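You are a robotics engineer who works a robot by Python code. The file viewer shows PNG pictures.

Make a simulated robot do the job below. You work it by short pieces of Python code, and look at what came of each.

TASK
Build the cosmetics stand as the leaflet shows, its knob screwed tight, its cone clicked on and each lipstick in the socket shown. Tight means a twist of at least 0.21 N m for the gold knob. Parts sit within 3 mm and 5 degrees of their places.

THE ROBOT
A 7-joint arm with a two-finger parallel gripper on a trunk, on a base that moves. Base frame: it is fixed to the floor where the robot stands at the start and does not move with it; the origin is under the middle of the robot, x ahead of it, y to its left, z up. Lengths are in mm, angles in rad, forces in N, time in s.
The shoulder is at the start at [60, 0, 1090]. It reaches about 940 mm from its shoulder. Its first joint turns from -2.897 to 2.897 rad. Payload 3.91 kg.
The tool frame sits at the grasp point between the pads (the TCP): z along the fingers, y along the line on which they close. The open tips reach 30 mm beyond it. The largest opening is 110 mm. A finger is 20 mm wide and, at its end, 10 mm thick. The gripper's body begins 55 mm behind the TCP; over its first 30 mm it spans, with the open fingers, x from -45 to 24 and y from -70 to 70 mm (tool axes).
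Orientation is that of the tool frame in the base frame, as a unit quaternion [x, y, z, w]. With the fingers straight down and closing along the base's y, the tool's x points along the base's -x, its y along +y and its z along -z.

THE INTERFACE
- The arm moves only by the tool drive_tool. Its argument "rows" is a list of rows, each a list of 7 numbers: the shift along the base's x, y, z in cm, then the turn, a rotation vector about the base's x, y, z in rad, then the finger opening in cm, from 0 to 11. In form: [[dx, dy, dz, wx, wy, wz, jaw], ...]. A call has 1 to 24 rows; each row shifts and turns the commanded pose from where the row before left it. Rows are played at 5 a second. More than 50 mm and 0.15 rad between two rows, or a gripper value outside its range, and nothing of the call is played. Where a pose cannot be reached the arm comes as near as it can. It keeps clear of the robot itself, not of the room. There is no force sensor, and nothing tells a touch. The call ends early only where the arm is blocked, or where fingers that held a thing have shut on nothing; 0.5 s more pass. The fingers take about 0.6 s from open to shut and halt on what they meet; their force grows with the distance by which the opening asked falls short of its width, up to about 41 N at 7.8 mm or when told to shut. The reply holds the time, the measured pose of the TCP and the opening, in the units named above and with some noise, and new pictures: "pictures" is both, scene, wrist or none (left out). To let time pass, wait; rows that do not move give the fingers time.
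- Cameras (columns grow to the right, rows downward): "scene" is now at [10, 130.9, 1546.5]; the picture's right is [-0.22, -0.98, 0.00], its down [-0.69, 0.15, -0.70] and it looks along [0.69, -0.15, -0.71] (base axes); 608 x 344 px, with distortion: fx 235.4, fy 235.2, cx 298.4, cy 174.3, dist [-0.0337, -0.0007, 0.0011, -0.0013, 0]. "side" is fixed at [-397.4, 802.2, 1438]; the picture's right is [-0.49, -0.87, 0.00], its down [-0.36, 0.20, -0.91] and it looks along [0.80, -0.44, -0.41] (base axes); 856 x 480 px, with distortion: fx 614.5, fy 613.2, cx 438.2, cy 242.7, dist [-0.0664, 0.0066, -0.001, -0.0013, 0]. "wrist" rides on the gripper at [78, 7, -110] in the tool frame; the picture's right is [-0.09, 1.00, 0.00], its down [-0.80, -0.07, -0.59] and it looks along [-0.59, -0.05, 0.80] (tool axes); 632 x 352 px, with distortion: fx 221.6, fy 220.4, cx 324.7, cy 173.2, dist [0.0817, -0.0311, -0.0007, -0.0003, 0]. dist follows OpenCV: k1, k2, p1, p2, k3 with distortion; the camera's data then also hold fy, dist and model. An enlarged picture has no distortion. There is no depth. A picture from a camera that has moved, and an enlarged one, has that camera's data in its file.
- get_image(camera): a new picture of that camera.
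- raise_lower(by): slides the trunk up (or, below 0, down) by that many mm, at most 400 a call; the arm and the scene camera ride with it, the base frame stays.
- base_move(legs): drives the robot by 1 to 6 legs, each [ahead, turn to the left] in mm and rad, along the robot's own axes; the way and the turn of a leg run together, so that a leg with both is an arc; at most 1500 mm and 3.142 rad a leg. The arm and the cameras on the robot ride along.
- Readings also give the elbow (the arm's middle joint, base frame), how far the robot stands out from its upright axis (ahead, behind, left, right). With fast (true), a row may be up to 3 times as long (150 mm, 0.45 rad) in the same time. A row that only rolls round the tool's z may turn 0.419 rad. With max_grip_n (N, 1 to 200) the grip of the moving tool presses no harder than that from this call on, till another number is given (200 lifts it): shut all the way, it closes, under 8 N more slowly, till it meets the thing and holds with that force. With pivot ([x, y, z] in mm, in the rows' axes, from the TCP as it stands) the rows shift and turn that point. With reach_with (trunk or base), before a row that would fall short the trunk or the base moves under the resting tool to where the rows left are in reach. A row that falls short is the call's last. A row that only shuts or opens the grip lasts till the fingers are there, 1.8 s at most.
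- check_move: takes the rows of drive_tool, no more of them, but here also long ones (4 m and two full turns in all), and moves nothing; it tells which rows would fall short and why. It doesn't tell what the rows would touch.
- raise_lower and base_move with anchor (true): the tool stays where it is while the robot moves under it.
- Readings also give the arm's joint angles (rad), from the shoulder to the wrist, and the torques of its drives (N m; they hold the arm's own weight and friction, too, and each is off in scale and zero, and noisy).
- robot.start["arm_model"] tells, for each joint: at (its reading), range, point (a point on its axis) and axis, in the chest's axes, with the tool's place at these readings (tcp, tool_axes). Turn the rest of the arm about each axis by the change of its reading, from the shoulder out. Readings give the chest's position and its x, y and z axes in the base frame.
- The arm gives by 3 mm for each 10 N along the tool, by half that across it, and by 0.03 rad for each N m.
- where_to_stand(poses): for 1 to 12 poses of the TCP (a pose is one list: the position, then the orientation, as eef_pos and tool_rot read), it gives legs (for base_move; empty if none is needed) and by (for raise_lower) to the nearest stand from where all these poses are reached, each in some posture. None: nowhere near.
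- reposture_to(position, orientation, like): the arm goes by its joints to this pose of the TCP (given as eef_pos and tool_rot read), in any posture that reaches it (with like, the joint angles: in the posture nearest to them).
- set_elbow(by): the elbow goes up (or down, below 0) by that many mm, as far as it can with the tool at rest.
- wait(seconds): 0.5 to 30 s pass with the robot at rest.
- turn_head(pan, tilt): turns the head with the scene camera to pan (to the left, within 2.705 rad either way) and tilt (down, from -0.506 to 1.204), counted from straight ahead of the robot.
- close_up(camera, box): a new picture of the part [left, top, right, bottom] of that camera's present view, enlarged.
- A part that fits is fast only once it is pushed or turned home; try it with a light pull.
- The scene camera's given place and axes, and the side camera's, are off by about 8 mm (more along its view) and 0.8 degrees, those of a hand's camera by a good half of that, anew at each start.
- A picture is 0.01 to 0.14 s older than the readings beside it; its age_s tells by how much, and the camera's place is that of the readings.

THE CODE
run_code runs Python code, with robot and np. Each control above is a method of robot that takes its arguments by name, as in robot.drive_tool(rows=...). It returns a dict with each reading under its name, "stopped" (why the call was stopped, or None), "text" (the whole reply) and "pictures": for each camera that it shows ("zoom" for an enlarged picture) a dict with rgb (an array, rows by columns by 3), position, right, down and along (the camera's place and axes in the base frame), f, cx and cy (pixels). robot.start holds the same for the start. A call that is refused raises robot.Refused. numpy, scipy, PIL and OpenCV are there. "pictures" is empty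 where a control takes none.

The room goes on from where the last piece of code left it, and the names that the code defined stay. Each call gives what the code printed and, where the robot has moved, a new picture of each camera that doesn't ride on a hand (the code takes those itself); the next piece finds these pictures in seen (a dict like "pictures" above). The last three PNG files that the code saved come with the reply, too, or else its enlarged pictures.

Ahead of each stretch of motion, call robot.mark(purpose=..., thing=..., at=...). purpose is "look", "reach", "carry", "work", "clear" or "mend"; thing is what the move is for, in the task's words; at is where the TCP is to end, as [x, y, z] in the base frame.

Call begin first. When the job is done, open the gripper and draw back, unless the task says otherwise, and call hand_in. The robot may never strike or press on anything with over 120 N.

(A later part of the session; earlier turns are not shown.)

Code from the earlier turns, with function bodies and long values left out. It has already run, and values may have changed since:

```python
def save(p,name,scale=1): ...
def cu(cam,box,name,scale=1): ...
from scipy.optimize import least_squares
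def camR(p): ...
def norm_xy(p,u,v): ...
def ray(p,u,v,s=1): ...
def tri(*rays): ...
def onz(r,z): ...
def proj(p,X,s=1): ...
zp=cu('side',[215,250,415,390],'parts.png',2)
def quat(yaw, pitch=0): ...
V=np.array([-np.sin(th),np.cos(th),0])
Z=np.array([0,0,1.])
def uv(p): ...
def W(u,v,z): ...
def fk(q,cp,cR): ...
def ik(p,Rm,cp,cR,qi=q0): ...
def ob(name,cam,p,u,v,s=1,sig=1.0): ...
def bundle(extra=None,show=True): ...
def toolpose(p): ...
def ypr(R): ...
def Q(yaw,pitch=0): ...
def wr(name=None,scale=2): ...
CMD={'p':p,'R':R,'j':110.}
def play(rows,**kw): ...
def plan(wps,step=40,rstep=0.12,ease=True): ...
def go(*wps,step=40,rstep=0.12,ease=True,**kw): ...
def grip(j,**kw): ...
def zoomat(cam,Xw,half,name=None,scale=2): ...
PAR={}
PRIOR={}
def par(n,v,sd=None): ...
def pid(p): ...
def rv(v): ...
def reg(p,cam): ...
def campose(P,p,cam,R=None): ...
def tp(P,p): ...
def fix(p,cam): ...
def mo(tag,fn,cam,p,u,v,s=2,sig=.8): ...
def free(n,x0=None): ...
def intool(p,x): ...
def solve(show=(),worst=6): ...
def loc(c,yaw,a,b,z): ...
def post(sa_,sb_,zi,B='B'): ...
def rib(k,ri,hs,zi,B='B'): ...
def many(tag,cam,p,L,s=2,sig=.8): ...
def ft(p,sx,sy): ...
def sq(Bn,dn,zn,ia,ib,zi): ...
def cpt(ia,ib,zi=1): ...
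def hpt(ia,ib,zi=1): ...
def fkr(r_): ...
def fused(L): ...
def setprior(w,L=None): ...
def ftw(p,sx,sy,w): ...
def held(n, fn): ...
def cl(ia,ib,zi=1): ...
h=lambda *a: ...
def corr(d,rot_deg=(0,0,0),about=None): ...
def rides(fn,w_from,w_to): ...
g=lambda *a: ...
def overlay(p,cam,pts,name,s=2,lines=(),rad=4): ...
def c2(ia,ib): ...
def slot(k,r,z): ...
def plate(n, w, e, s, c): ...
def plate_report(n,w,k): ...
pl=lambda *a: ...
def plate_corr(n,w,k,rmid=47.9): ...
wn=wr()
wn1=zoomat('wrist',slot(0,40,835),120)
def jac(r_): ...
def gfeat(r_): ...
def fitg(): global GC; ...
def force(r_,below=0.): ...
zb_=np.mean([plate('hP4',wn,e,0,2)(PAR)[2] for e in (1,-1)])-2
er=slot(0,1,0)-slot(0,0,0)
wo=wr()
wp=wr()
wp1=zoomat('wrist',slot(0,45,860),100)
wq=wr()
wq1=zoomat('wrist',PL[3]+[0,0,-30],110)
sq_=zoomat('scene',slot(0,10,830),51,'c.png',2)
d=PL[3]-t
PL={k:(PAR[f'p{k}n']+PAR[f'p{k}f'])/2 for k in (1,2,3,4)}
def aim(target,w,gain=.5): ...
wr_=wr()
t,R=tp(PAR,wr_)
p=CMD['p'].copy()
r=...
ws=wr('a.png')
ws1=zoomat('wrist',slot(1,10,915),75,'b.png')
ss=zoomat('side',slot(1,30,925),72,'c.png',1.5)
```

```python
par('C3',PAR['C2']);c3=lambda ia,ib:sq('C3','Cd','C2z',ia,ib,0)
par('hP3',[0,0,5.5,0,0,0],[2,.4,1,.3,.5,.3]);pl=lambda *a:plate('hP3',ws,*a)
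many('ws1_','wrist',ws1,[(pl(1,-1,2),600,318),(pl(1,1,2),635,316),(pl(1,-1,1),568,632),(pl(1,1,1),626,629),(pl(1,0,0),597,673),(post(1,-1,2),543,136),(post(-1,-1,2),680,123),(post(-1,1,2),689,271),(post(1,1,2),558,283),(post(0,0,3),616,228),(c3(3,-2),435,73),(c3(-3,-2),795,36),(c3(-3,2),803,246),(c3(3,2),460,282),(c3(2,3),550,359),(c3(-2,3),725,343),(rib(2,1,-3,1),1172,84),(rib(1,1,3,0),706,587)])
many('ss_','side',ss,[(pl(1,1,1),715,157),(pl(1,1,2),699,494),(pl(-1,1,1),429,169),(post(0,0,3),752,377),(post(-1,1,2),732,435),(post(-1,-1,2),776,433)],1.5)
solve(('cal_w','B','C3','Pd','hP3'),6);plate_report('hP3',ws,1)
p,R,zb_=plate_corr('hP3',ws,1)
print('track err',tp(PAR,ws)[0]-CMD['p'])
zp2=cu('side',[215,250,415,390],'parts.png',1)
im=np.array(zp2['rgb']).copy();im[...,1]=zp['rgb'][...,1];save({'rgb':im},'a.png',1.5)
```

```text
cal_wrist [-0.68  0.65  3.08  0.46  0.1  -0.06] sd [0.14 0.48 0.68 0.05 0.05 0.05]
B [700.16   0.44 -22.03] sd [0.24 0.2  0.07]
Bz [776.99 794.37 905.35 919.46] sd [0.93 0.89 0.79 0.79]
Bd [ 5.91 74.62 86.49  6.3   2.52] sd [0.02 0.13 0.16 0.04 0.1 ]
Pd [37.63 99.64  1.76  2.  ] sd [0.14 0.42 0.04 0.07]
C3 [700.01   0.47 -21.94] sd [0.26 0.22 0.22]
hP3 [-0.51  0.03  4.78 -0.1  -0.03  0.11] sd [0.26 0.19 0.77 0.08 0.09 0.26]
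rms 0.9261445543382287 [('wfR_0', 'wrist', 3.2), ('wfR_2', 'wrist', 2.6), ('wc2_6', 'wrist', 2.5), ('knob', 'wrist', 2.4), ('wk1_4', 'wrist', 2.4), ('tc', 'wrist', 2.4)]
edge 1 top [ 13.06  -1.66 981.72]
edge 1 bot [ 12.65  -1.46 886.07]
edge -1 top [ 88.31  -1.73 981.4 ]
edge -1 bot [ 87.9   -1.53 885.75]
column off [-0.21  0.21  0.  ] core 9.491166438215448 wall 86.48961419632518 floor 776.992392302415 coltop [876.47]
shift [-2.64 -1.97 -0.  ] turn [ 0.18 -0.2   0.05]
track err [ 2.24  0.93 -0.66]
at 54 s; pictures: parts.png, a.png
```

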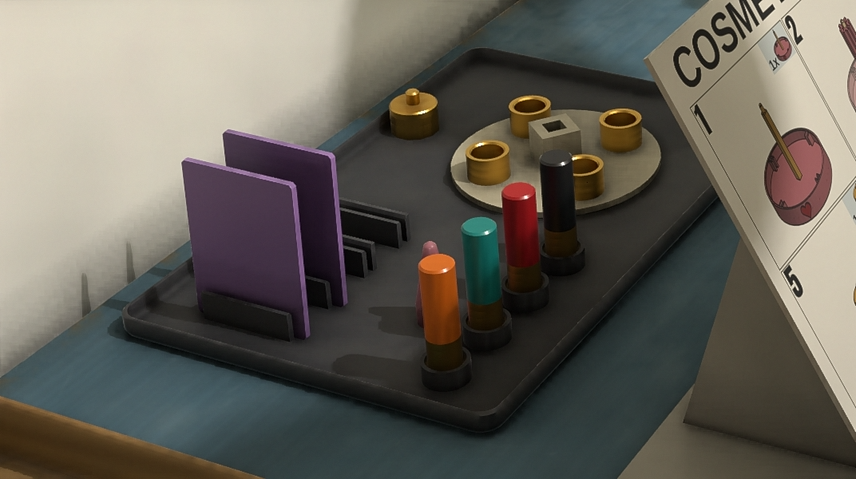

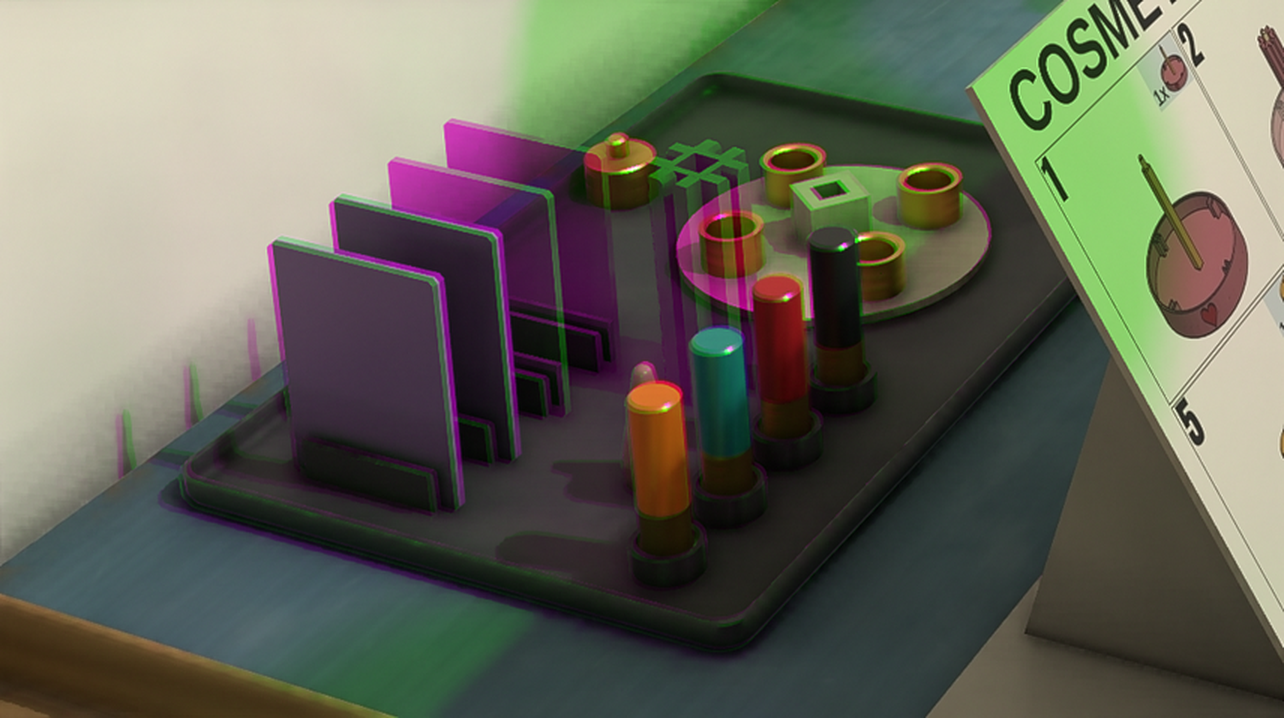

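```python
te=(tp(PAR,ws)[0]-CMD['p'])*[1,1,0];p=p+.5*te
r=go((p+[0,0,-3],R),(p+[0,0,-14],R),step=4)
print(force(r,100))
def refit_pose(w,items,show=True):
    # items: (picture, fn, u, v); refits only this hand pose against the fixed model
    k=pid(w);m,sd=PRIOR[k];P=dict(PAR);Xs=[fn(PAR) for _,fn,_,_ in items]
    def f(e):
        P[k]=e;o,Rc=campose(P,w,'wrist');res=[(e-m)/(sd*1.5)]
        for (z,fn,u,v),Xw in zip(items,Xs):
            y=(Xw-o)@Rc;res.append((y[:2]/y[2]-norm_xy(z,(u+.5)/2-.5,(v+.5)/2-.5))*z['f']/.8)
        return np.concatenate(res)
    s=least_squares(f,m,x_scale=sd);PAR[k]=s.x
    if show: print('pose fix',(s.x-m)[:3],np.degrees((s.x-m)[3:]),'res',np.abs(s.fun[6:]).max())
wt=wr();setprior(wt);wt1=zoomat('wrist',slot(1,10,905),75)
overlay(wt1,'wrist',[f(PAR) for f in [post(1,-1,2),post(-1,-1,2),post(-1,1,2),post(1,1,2),c3(3,-2),c3(-3,-2),rib(2,1,-3,1),rib(1,1,3,0)]],'a.png')
plate_report('hP3',wt,1)
```

```text
t 55.5 stop None | tcp [718.33  43.71 972.52] ypr [67.97  0.05 -0.38] | err [ 1.49 -0.18 -2.47] [-0.28 -0.17 -0.08] | eef-cam [-1.33  0.09  0.28] w 2.9
   q [ 0.63  0.51 -0.12  1.86  0.08  0.77 -1.36] tau [  0.11 -15.56  -0.38  -6.11   0.02  -0.02  -0.03] elbow [ 402.48 -210.87 1400.5 ] chest z 1089.0
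[-0.05  0.37  0.73]
edge 1 top [  9.73   0.05 965.67]
edge 1 bot [  9.89  -0.36 870.02]
edge -1 top [ 84.99  -0.03 965.79]
edge -1 bot [ 85.15  -0.45 870.14]
column off [-0.21  0.21  0.  ] core 9.491166438215448 wall 86.48961419632518 floor 776.992392302415 coltop [876.47]
at 56 s; pictures: scene, side, a.png
```

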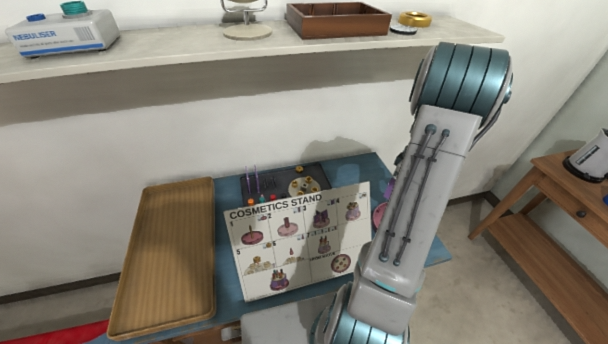

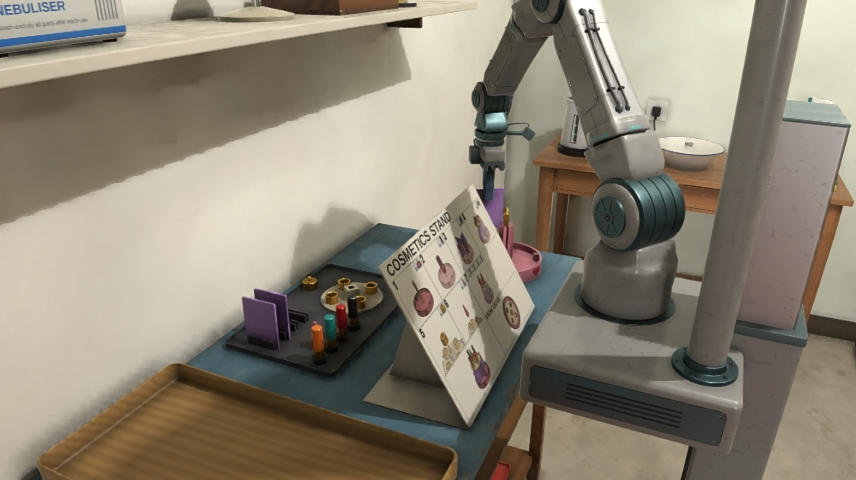

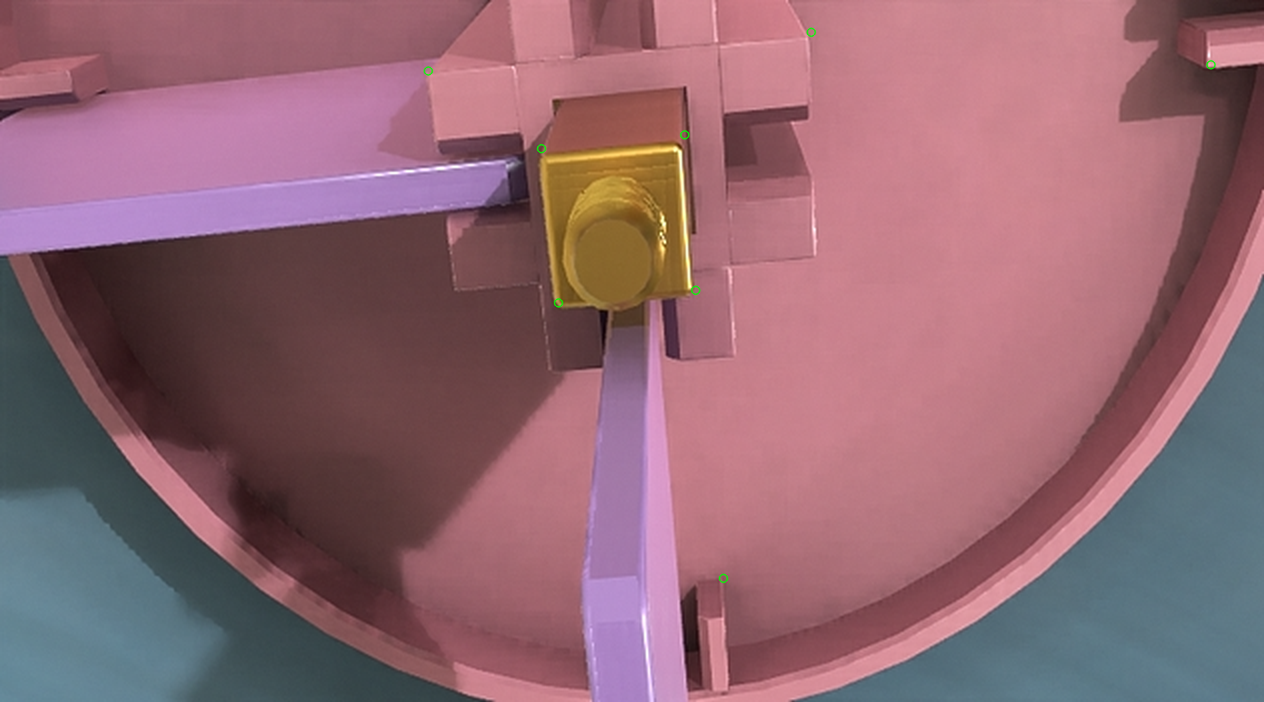

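```python
def zbot(n,w): return np.mean([plate(n,w,e,0,2)(PAR)[2] for e in (1,-1)])-2
def seat_plate(n,w,k,dr=0,dl=0):
    er=slot(k,1,0)-slot(k,0,0);el=np.cross(Z,er);zb_=zbot(n,w);p=CMD['p']+er*dr+el*dl
    r=go((p+[0,0,-8],None),(p+[0,0,792-zb_],None),step=10);F=force(r,100);print('force',F@er,F@el,F[2])
    if F[2]>4: return False
    p=p+np.clip(F*[.15,.15,0],-.7,.7)
    r=go((p+[0,0,PAR['Bz'][0]-zb_-1.5],None),step=5);F=force(r,100);print('force',F@er,F@el,F[2])
    w=wr();setprior(w);plate_report(n,w,k);return True
ok=seat_plate('hP3',wt,1,dr=.7,dl=.2)
z_=zoomat('wrist',slot(1,40,835),120,'a.png');z_=zoomat('side',slot(1,0,860),72,'c.png',1.5)
```

```text
t 57.9 stop None | tcp [717.13  44.64 895.7 ] ypr [67.93  0.13 -0.21] | err [ 0.22  0.02 -3.21] [-0.14 -0.05 -0.12] | eef-cam [ 0.47 -1.64 -0.2 ] w 2.9
   q [ 0.65  0.66 -0.09  1.89  0.1   0.6  -1.37] tau [  0.   -18.18  -0.02  -5.77  -0.03  -0.08  -0.1 ] elbow [ 434.99 -241.94 1369.5 ] chest z 1089.0
force 0.30942642619899685 0.2911427746289392 -1.2886349417389842
t 59.1 stop None | tcp [715.34  44.42 880.19] ypr [68.04  0.11 -0.3 ] | err [-1.55 -0.26 -2.22] [-0.19 -0.12 -0.02] | eef-cam [ 2.26 -0.82  0.21] w 2.9
   q [ 0.65  0.69 -0.09  1.89  0.1   0.56 -1.37] tau [  0.23 -16.1   -0.14  -4.73   0.01  -0.11  -0.13] elbow [ 440.15 -247.98 1363.5 ] chest z 1089.0
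force 0.3323069355703292 0.45938641010037967 3.354631481225999
edge 1 top [  9.92   0.94 873.32]
edge 1 bot [ 10.03   0.56 777.67]
edge -1 top [ 85.17   0.83 873.4 ]
edge -1 bot [ 85.29   0.46 777.76]
column off [-0.21  0.21  0.  ] core 9.491166438215448 wall 86.48961419632518 floor 776.992392302415 coltop [876.47]
at 59 s; pictures: scene, side, a.png, c.png
```

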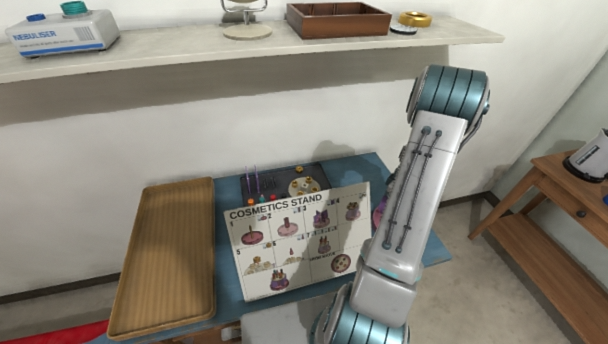

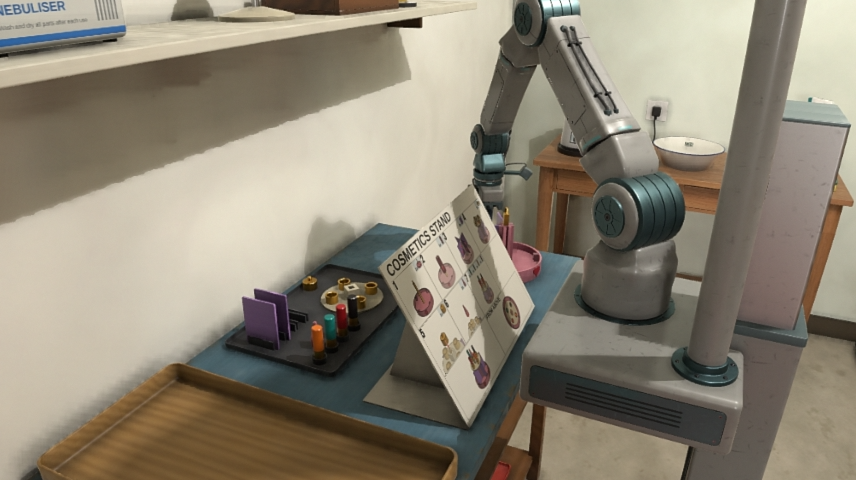

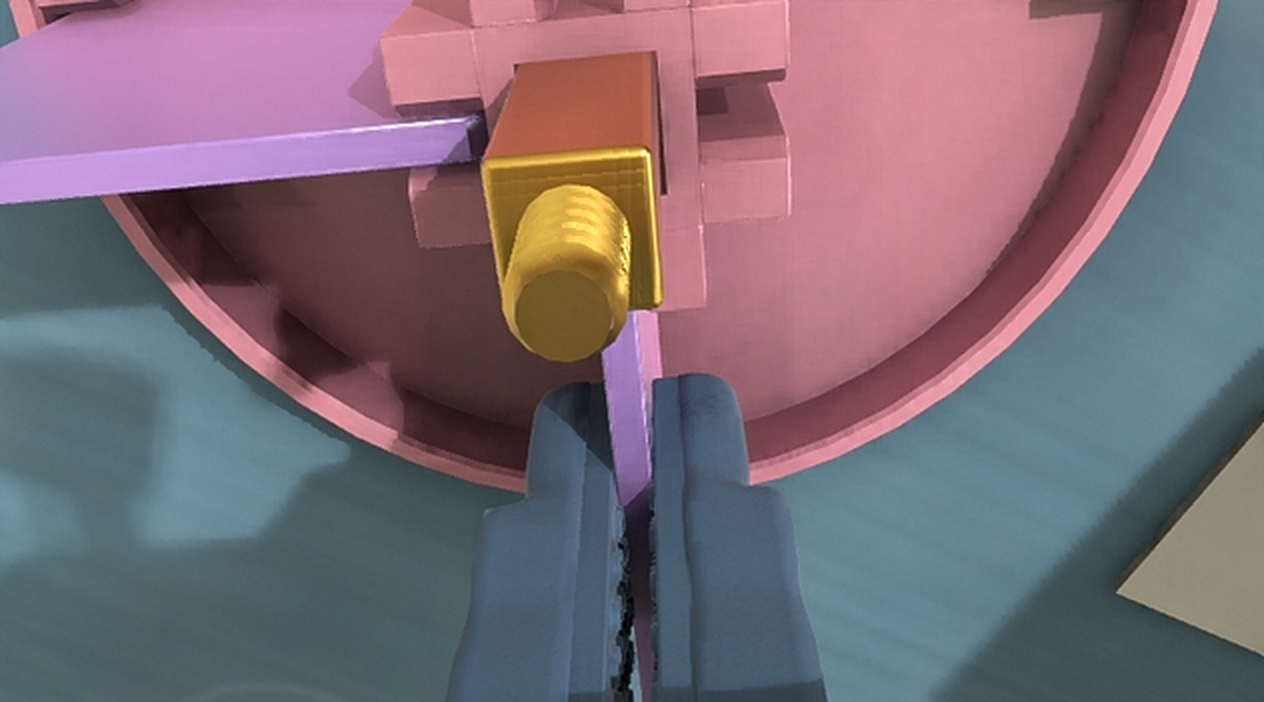

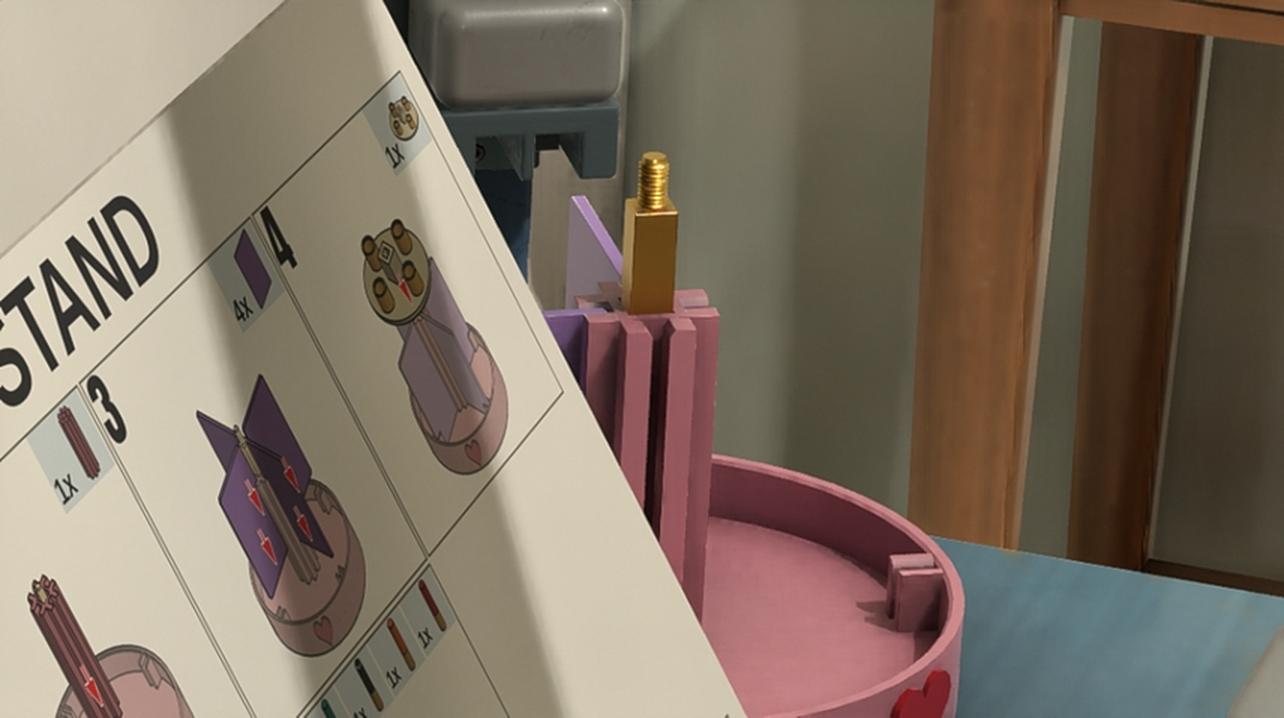

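```python
robot.mark(purpose='clear',thing='purple divider',at=[float(a) for a in slot(1,48,925)])
r=grip(22)
p=CMD['p'].copy()
r=go((p+[0,0,40],None),step=25)
robot.mark(purpose='reach',thing='purple divider',at=[float(a) for a in PL[2]+[0,0,6]])
r=go((W(630,-390,965),Q(64)),(W(745,-280,978),Q(52)),(W(855,-50,942),Q(40)),(np.r_[PL[2][:2],904]-2.5*V,Q(37.9,.2)))
wu=wr();setprior(wu)
wu1=zoomat('wrist',PL[2]+[0,0,-30],110);overlay(wu1,'wrist',[PAR[f'p{k}{e}'] for k in (1,2) for e in 'nf'],'b.png')
z_=zoomat('scene',slot(0,0,830),51,'c.png',2)
```

```text
t 59.7 stop None | tcp [716.47  44.36 879.2 ] ypr [67.97  0.11 -0.32] | err [-0.42 -0.32 -3.21] [-0.2  -0.14 -0.09] | eef-cam [ 0.33 -0.36  0.8 ] w 22.0
   q [ 0.65  0.69 -0.09  1.89  0.1   0.56 -1.37] tau [  0.21 -18.27   0.33  -4.57  -0.03  -0.03  -0.13] elbow [ 441.71 -247.31 1359.  ] chest z 1089.0
t 60.6 stop None | tcp [716.42  44.74 920.53] ypr [68.02  0.13 -0.43] | err [-0.47  0.06 -1.87] [-0.23 -0.25 -0.04] | eef-cam [ 0.08 -1.44 -0.83] w 22.0
   q [ 0.65  0.6  -0.1   1.89  0.09  0.64 -1.36] tau [  0.   -16.31  -0.09  -5.59  -0.04   0.08  -0.06] elbow [ 423.52 -230.99 1379.8 ] chest z 1089.0
t 64.3 stop None | tcp [668.08 576.06 903.8 ] ypr [38.07  0.   -0.  ] | err [ 1.46 -0.13 -0.2 ] [-0.13  0.15  0.17] | eef-cam [-0.28 -1.56 -0.7 ] w 22.0
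   q [-0.3   1.   -0.18  1.16  0.18  1.    0.07] tau [  0.15 -23.28   0.    -6.68   0.08  -0.08  -0.12] elbow [ 566.93    9.09 1267.  ] chest z 1089.6
at 64 s; pictures: scene, side, b.png, c.png
```

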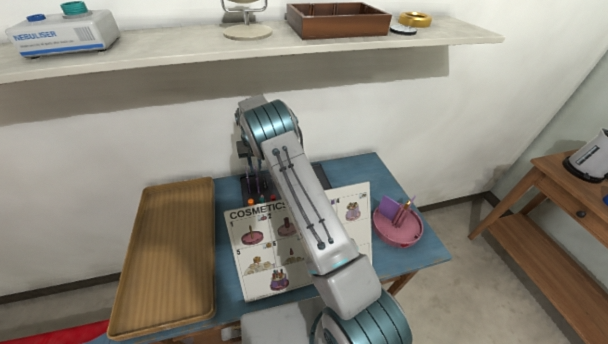

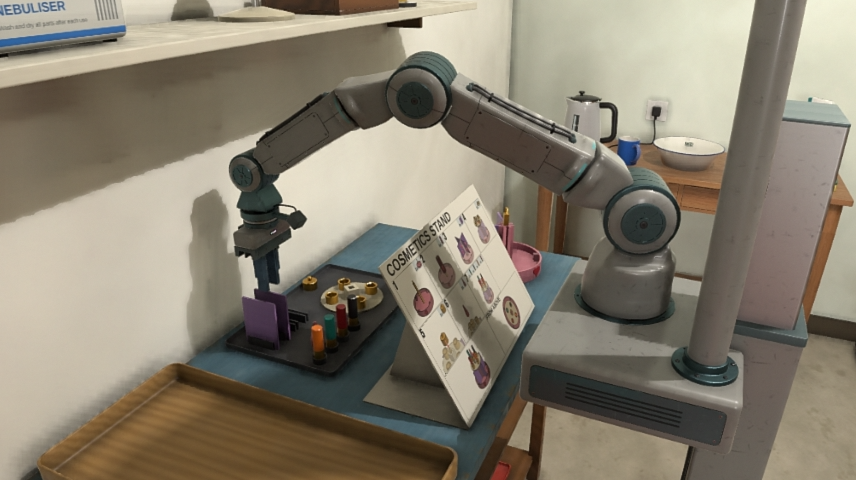

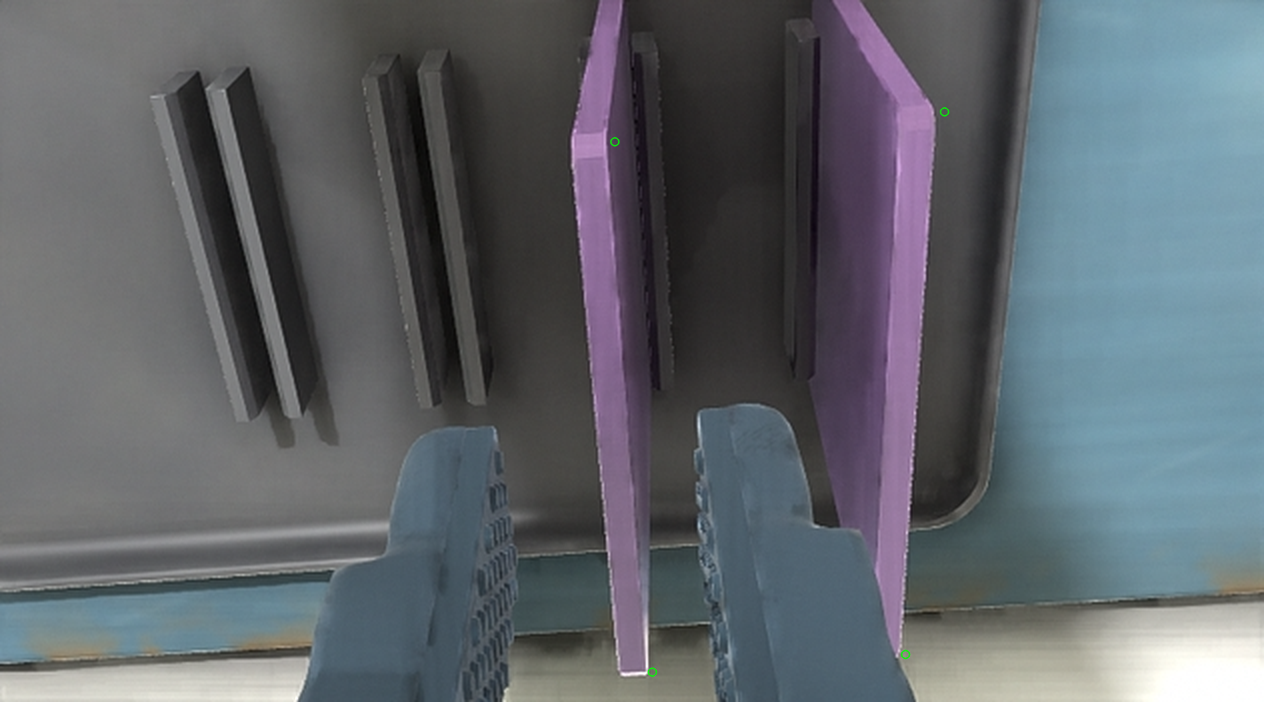

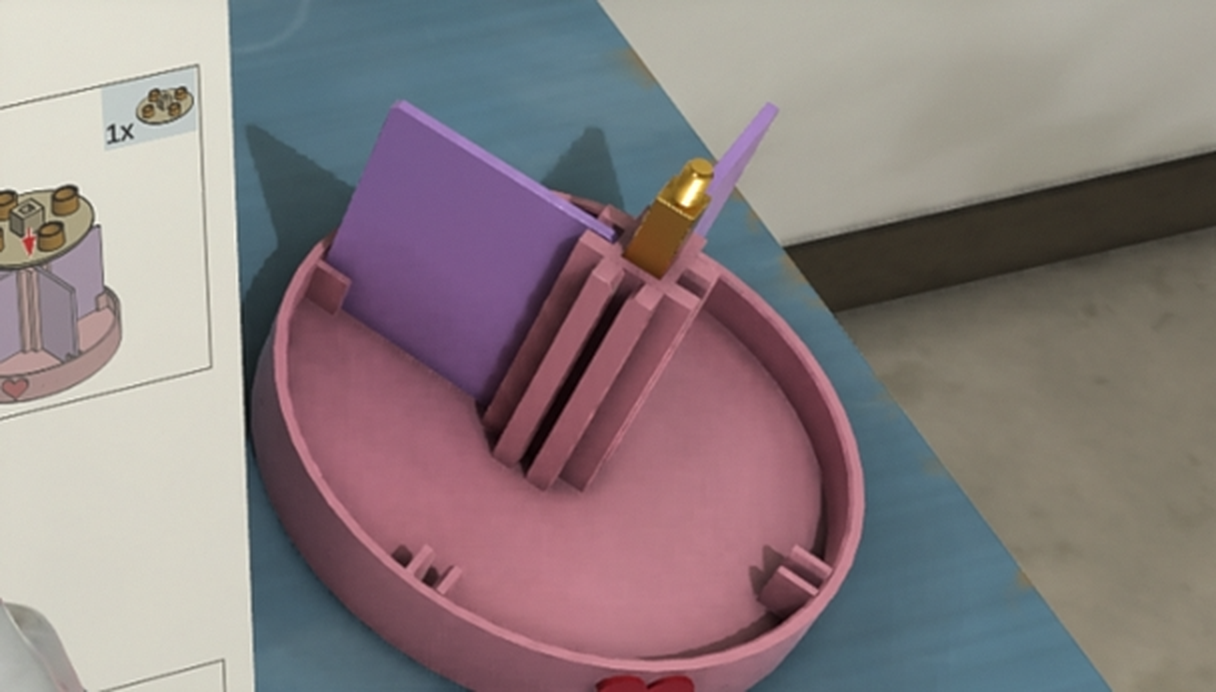

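```python
def pick_plate(w,z,near,far):
    q=fix(z,'wrist');a=onz(ray(q,*near,2),862.8);b=onz(ray(q,*far,2),862.8);c=(a+b)/2;yw=np.degrees(np.arctan2(*(b-a)[1::-1]));print('plate',c,yw,np.linalg.norm(b-a))
    r=go((aim(c+[0,0,6.5],w),Q(yw,.2),22),step=20)
    r=grip(0,max_grip_n=20);print(force(r,15));assert 2<r['gripper_width']<5
    w2=wr();setprior(w2);t,R=tp(PAR,w2);print('plate in tool',R.T@(c+[0,0,1]-t))
def go2(*segs,**kw):
    # several stretches, each with its own pace, played without a stop
    rows=[];st=[];keep=dict(CMD)
    for wps,step,ease in segs:
        a,pp,rr,jj=plan(wps,step,.12,ease);rows+=a;st+=[(pp[i+1],rr[i+1],jj[i+1]) for i in range(len(a))];CMD.update(p=pp[-1],R=rr[-1],j=jj[-1])
    CMD.update(keep);n=len(rows)
    for k in range(0,n,24):
        e=min(k+24,n);CMD.update(p=st[e-1][0],R=st[e-1][1],j=st[e-1][2]);r=play(rows[k:e],**kw)
        if r['stopped']: raise RuntimeError(r['stopped'])
    print('rows',n);return r
pick_plate(wu,wu1,(589,145),(633,675))
robot.mark(purpose='carry',thing='purple divider',at=[float(a) for a in slot(3,48,883)])
p=CMD['p'].copy()
r=go((p+[0,0,32],None),step=12)
r=go((W(868,10,950),Q(40)),(W(790,-215,1012),Q(52)),(W(630,-400,1040),Q(64)),(slot(3,54,1034),Q(68)),(slot(3,48.5,990),Q(68)),step=44)
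wv=wr('a.png');setprior(wv)
wv1=zoomat('wrist',slot(3,50,880),110,'b.png')
sv=zoomat('side',slot(3,30,925),72,'c.png',1.5)
```

```text
plate [667.07 576.23 862.8 ] 37.65492005327131 73.51351578137327
t 65.2 stop None | tcp [667.31 576.21 870.07] ypr [37.57  0.13  0.11] | err [ 1.09 -0.42  0.34] [ 0.05  0.12 -0.09] | eef-cam [-0.31  0.69  0.33] w 22.0
   q [-0.3   1.05 -0.17  1.16  0.19  0.95  0.07] tau [  0.39 -23.03  -0.63  -6.01   0.08  -0.1   -0.06] elbow [ 574.71   10.81 1247.2 ] chest z 1089.6
t 66.1 stop None | tcp [666.26 577.48 868.88] ypr [37.64  0.08  0.21] | err [ 0.04  0.85 -0.84] [ 0.09  0.22 -0.01] | eef-cam [ 0.74 -0.38  1.32] w 3.1
   q [-0.3   1.05 -0.17  1.16  0.19  0.95  0.07] tau [  0.85 -22.91  -0.61  -6.15  -0.09   0.02  -0.11] elbow [ 576.43   10.08 1247.5 ] chest z 1089.6
[-0.31  0.78  0.5 ]
plate in tool [ 0.38 -0.6   5.37]
t 67.8 stop None | tcp [666.72 576.03 901.42] ypr [37.57  0.18  0.16] | err [ 0.51 -0.59 -0.3 ] [ 0.11  0.11 -0.09] | eef-cam [ 1.18 -0.73  1.28] w 3.1
   q [-0.3   1.   -0.18  1.16  0.18  1.    0.07] tau [  0.07 -22.55  -0.19  -7.46   0.04   0.04  -0.09] elbow [ 564.3     5.95 1264.7 ] chest z 1089.6
t 72.2 stop None | tcp [682.06 -44.03 986.95] ypr [67.89 -0.49 -0.  ] | err [ 0.1   0.49 -3.05] [-0.45  0.18 -0.11] | eef-cam [-1.46 -1.87  0.45] w 3.1
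   q [ 0.76  0.46 -0.19  1.91  0.1   0.78 -1.57] tau [  0.75 -15.54   0.12  -6.28   0.     0.07  -0.08] elbow [ 369.22 -220.15 1414.1 ] chest z 1089.0
at 72 s; pictures: scene, side, a.png, b.png, c.png
```

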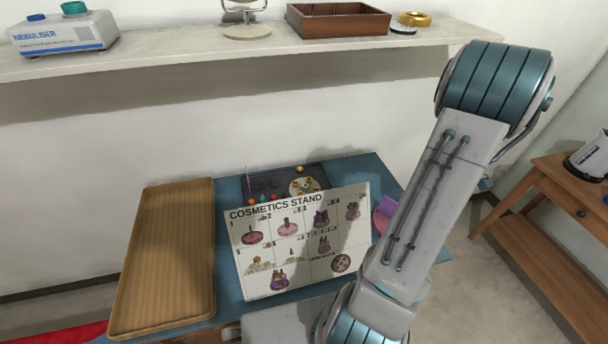

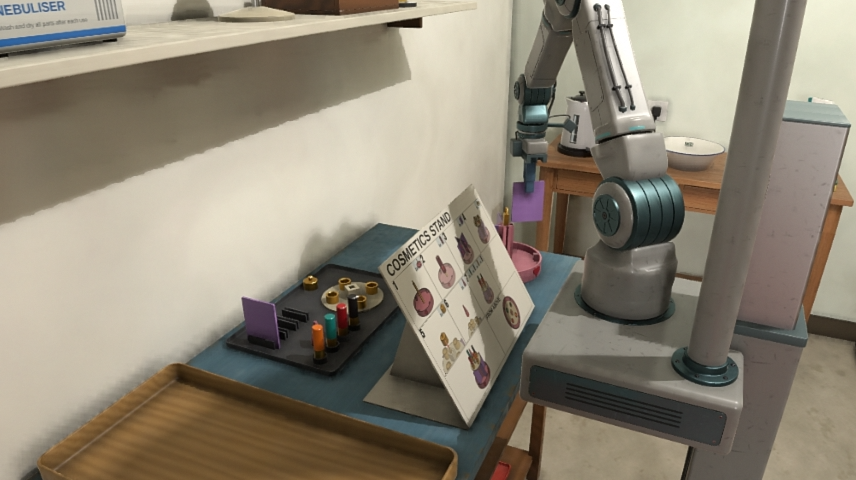

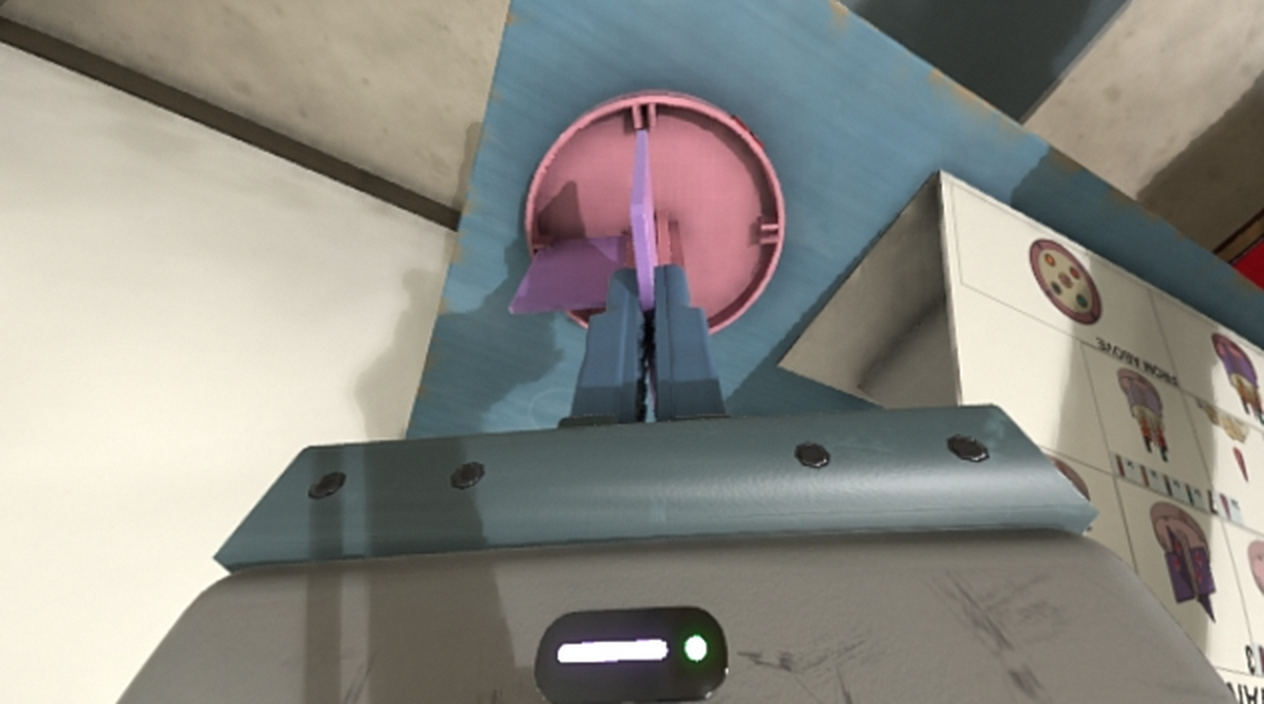

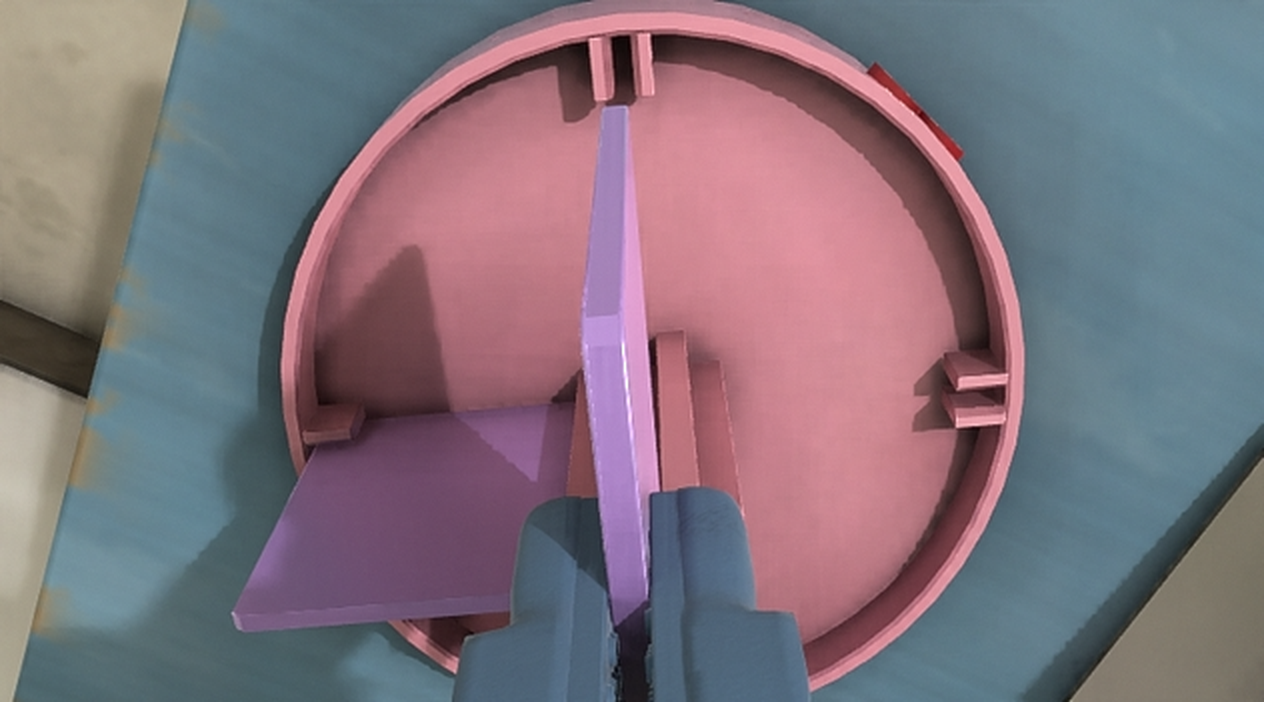

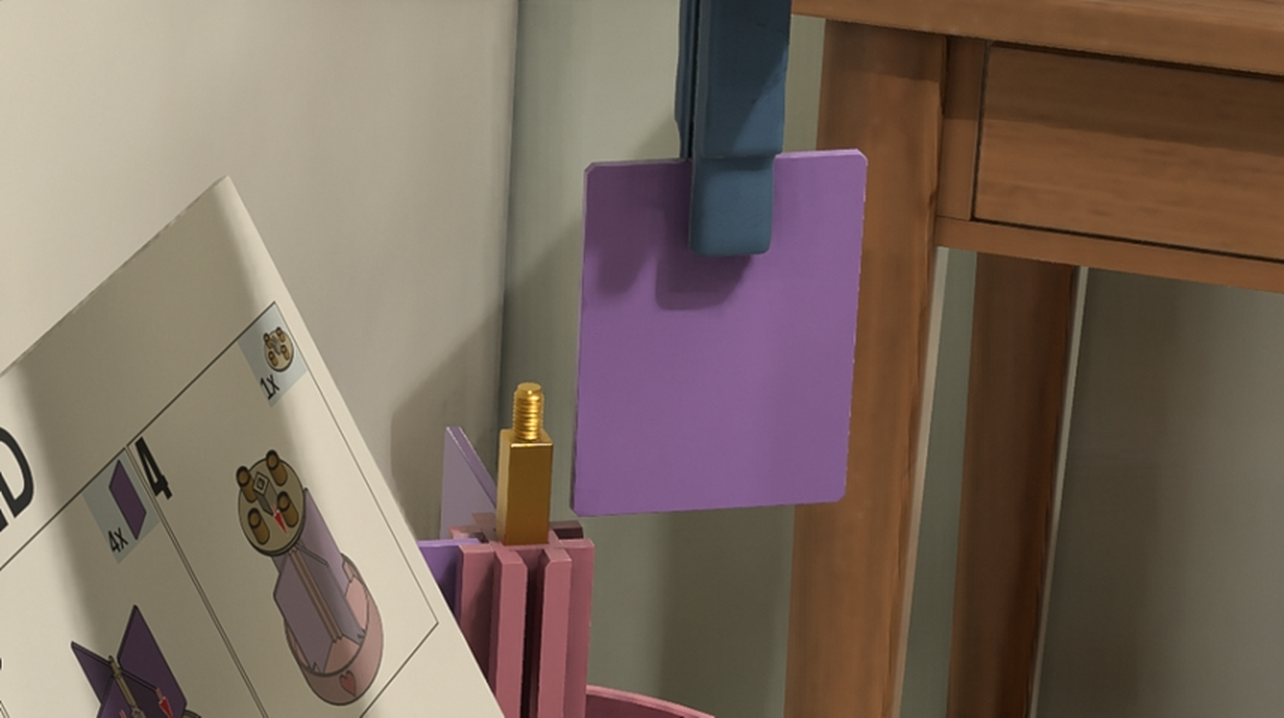

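```python
par('hP2',[0,0,5.5,0,0,0],[2,.4,1,.3,.5,.3]);pl=lambda *a:plate('hP2',wv,*a)
many('wv1_','wrist',wv1,[(pl(1,-1,2),605,107),(pl(1,1,2),629,106),(pl(1,-1,1),583,316),(pl(1,1,1),623,314),(pl(1,0,0),603,345),(rib(3,2,3,1),589,38),(rib(3,1,3,1),594,101),(rib(3,2,-3,1),651,33),(rib(3,1,-3,1),654,95),(rib(2,1,3,1),958,377),(rib(2,2,3,1),1008,373),(rib(2,1,3,0),945,353),(rib(2,1,-3,1),956,428),(rib(2,2,-3,1),1004,424),(rib(0,1,-3,0),362,403)])
many('sv_','side',sv,[(pl(1,1,1),867,159),(pl(1,1,2),845,494),(pl(-1,1,1),587,171),(pl(-1,1,2),574,509),(post(0,0,3),529,386),(post(-1,1,2),510,445),(post(-1,-1,2),553,443)],1.5)
solve(('B','Pd','hP2'),4);plate_report('hP2',wv,3)
p,R,zb_=plate_corr('hP2',wv,3,48.3)
te=(tp(PAR,wv)[0]-CMD['p'])*[1,1,0];print(te)
assert np.linalg.norm(p-CMD['p'])<4
p=p+.5*te
r=go((p+[0,0,-2],R),(p+[0,0,-12],R),step=4);print(force(r,100))
ww=wr();setprior(ww);plate_report('hP2',ww,3)
z_=zoomat('wrist',slot(3,50,880),110);overlay(z_,'wrist',[f(PAR) for f in [rib(3,2,3,1),rib(3,2,-3,1),rib(2,1,3,1),rib(2,1,-3,1),rib(0,1,-3,0)]],'a.png')
z_=zoomat('side',slot(3,30,925),72);overlay(z_,'side',[plate('hP2',ww,e,1,c)(PAR) for e in (1,-1) for c in (1,2)],'c.png',1.5);
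```

```text
B [700.15   0.47 -22.03] sd [0.23 0.18 0.07]
Bz [776.91 794.28 905.26 919.39] sd [0.8  0.76 0.65 0.65]
Bd [ 5.91 74.63 86.49  6.31  2.52] sd [0.02 0.12 0.14 0.03 0.1 ]
Pd [37.59 99.41  1.77  2.  ] sd [0.11 0.29 0.04 0.06]
hP2 [ 0.26  0.11  5.33 -0.14  0.01  0.13] sd [0.23 0.19 0.65 0.11 0.1  0.26]
rms 0.911701449948155 [('wfR_0', 'wrist', 3.2), ('wfR_2', 'wrist', 2.6), ('wc2_6', 'wrist', 2.5), ('knob', 'wrist', 2.5)]
edge 1 top [ 87.46  -0.56 980.36]
edge 1 bot [ 88.42  -0.83 884.95]
edge -1 top [ 12.3   -0.27 979.61]
edge -1 bot [ 13.25  -0.54 884.2 ]
column off [ 0.21 -0.21  0.  ] core 9.49125029253491 wall 86.49047293310751 floor 776.9056294319233 coltop [876.39]
shift [0.93 1.25 0.01] turn [ 0.47 -0.36  0.23]
[-0.68 -0.83 -0.  ]
t 73.4 stop None | tcp [682.66 -43.53 977.58] ypr [68.29  0.34 -0.17] | err [ 0.11  0.16 -0.42] [-0.22  0.08  0.06] | eef-cam [-0.36 -1.27 -0.18] w 3.1
   q [ 0.75  0.48 -0.21  1.92  0.15  0.76 -1.61] tau [ -0.93 -15.44  -0.48  -5.92   0.06  -0.11  -0.09] elbow [ 373.26 -225.67 1411.6 ] chest z 1088.8
[-0.25  0.06  0.45]
edge 1 top [ 85.75   0.74 969.62]
edge 1 bot [ 85.24   0.76 874.21]
edge -1 top [ 10.58   0.53 970.02]
edge -1 bot [ 10.07   0.56 874.61]
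column off [ 0.21 -0.21  0.  ] core 9.49125029253491 wall 86.49047293310751 floor 776.9056294319233 coltop [876.39]
at 73 s; pictures: scene, side, a.png, c.png
```

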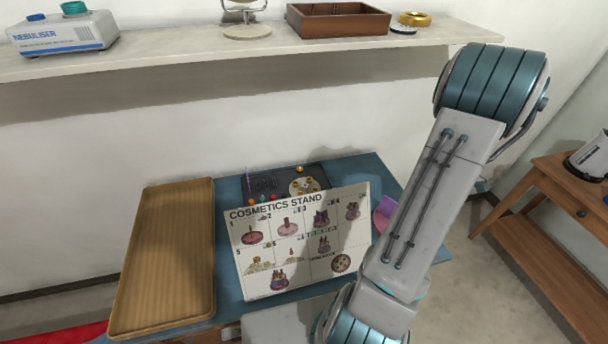

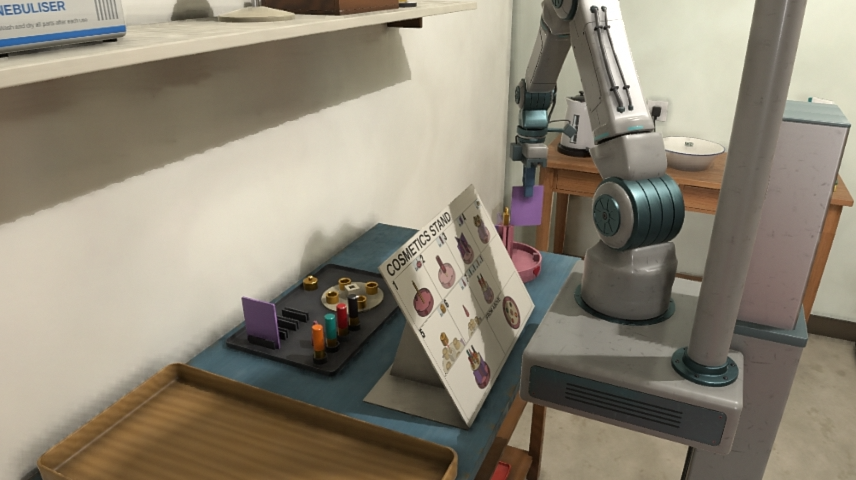

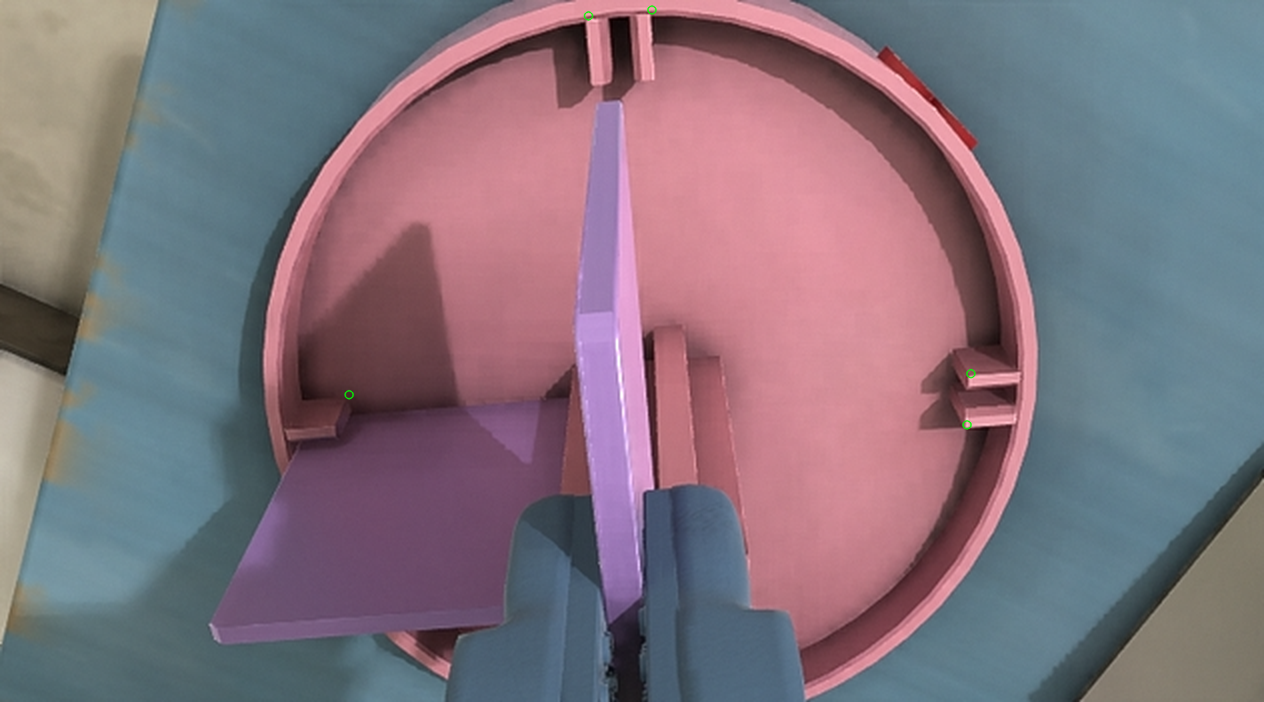

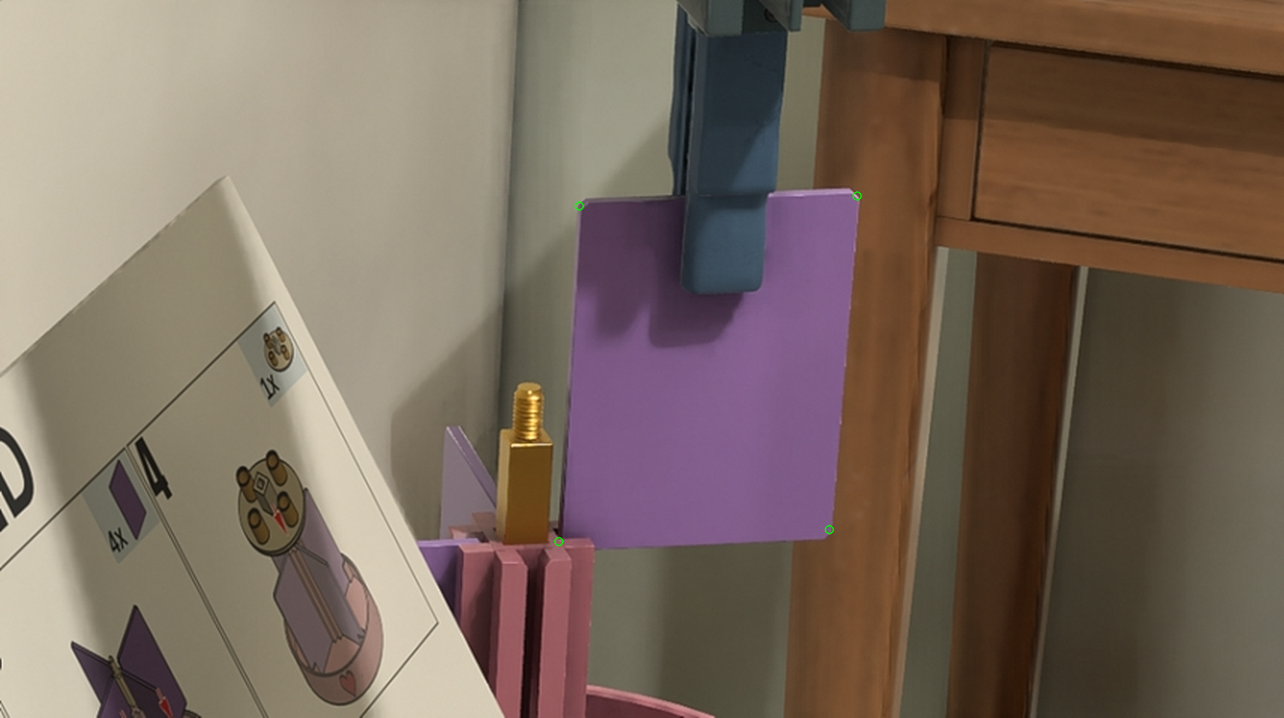

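```python
ok=seat_plate('hP2',ww,3,dr=-.4,dl=-.4)
z_=zoomat('wrist',slot(3,50,835),130,'a.png');z_=zoomat('side',slot(3,20,850),72,'c.png',1.5)
```

```text
t 75.7 stop None | tcp [682.33 -43.07 896.27] ypr [68.2   0.35 -0.03] | err [-0.01  0.09 -1.32] [-0.16  0.21 -0.02] | eef-cam [-1.13 -0.93 -0.77] w 3.1
   q [ 0.79  0.63 -0.16  1.95  0.18  0.58 -1.64] tau [ -0.43 -17.3   -0.51  -4.86   0.06  -0.1   -0.07] elbow [ 403.91 -262.93 1373.7 ] chest z 1088.8
force -0.13660533989959528 -0.10399566333598535 0.1202373242685378
t 76.9 stop None | tcp [681.78 -43.8  881.98] ypr [68.26  0.27 -0.07] | err [-0.55 -0.66  0.98] [-0.24  0.2   0.03] | eef-cam [-0.18 -0.6  -0.98] w 3.1
   q [ 0.8   0.66 -0.15  1.95  0.19  0.54 -1.65] tau [  0.18 -14.07  -0.73  -4.16  -0.08  -0.18   0.01] elbow [ 407.33 -271.3  1368.1 ] chest z 1089.0
force -0.9795557264140552 -0.605407564134207 6.315019064693382
edge 1 top [ 85.84  -0.2  873.84]
edge 1 bot [ 85.54  -0.21 778.42]
edge -1 top [ 10.67  -0.41 874.07]
edge -1 bot [ 10.37  -0.42 778.66]
column off [ 0.21 -0.21  0.  ] core 9.49125029253491 wall 86.49047293310751 floor 776.9056294319233 coltop [876.39]
at 77 s; pictures: scene, side, a.png, c.png
```

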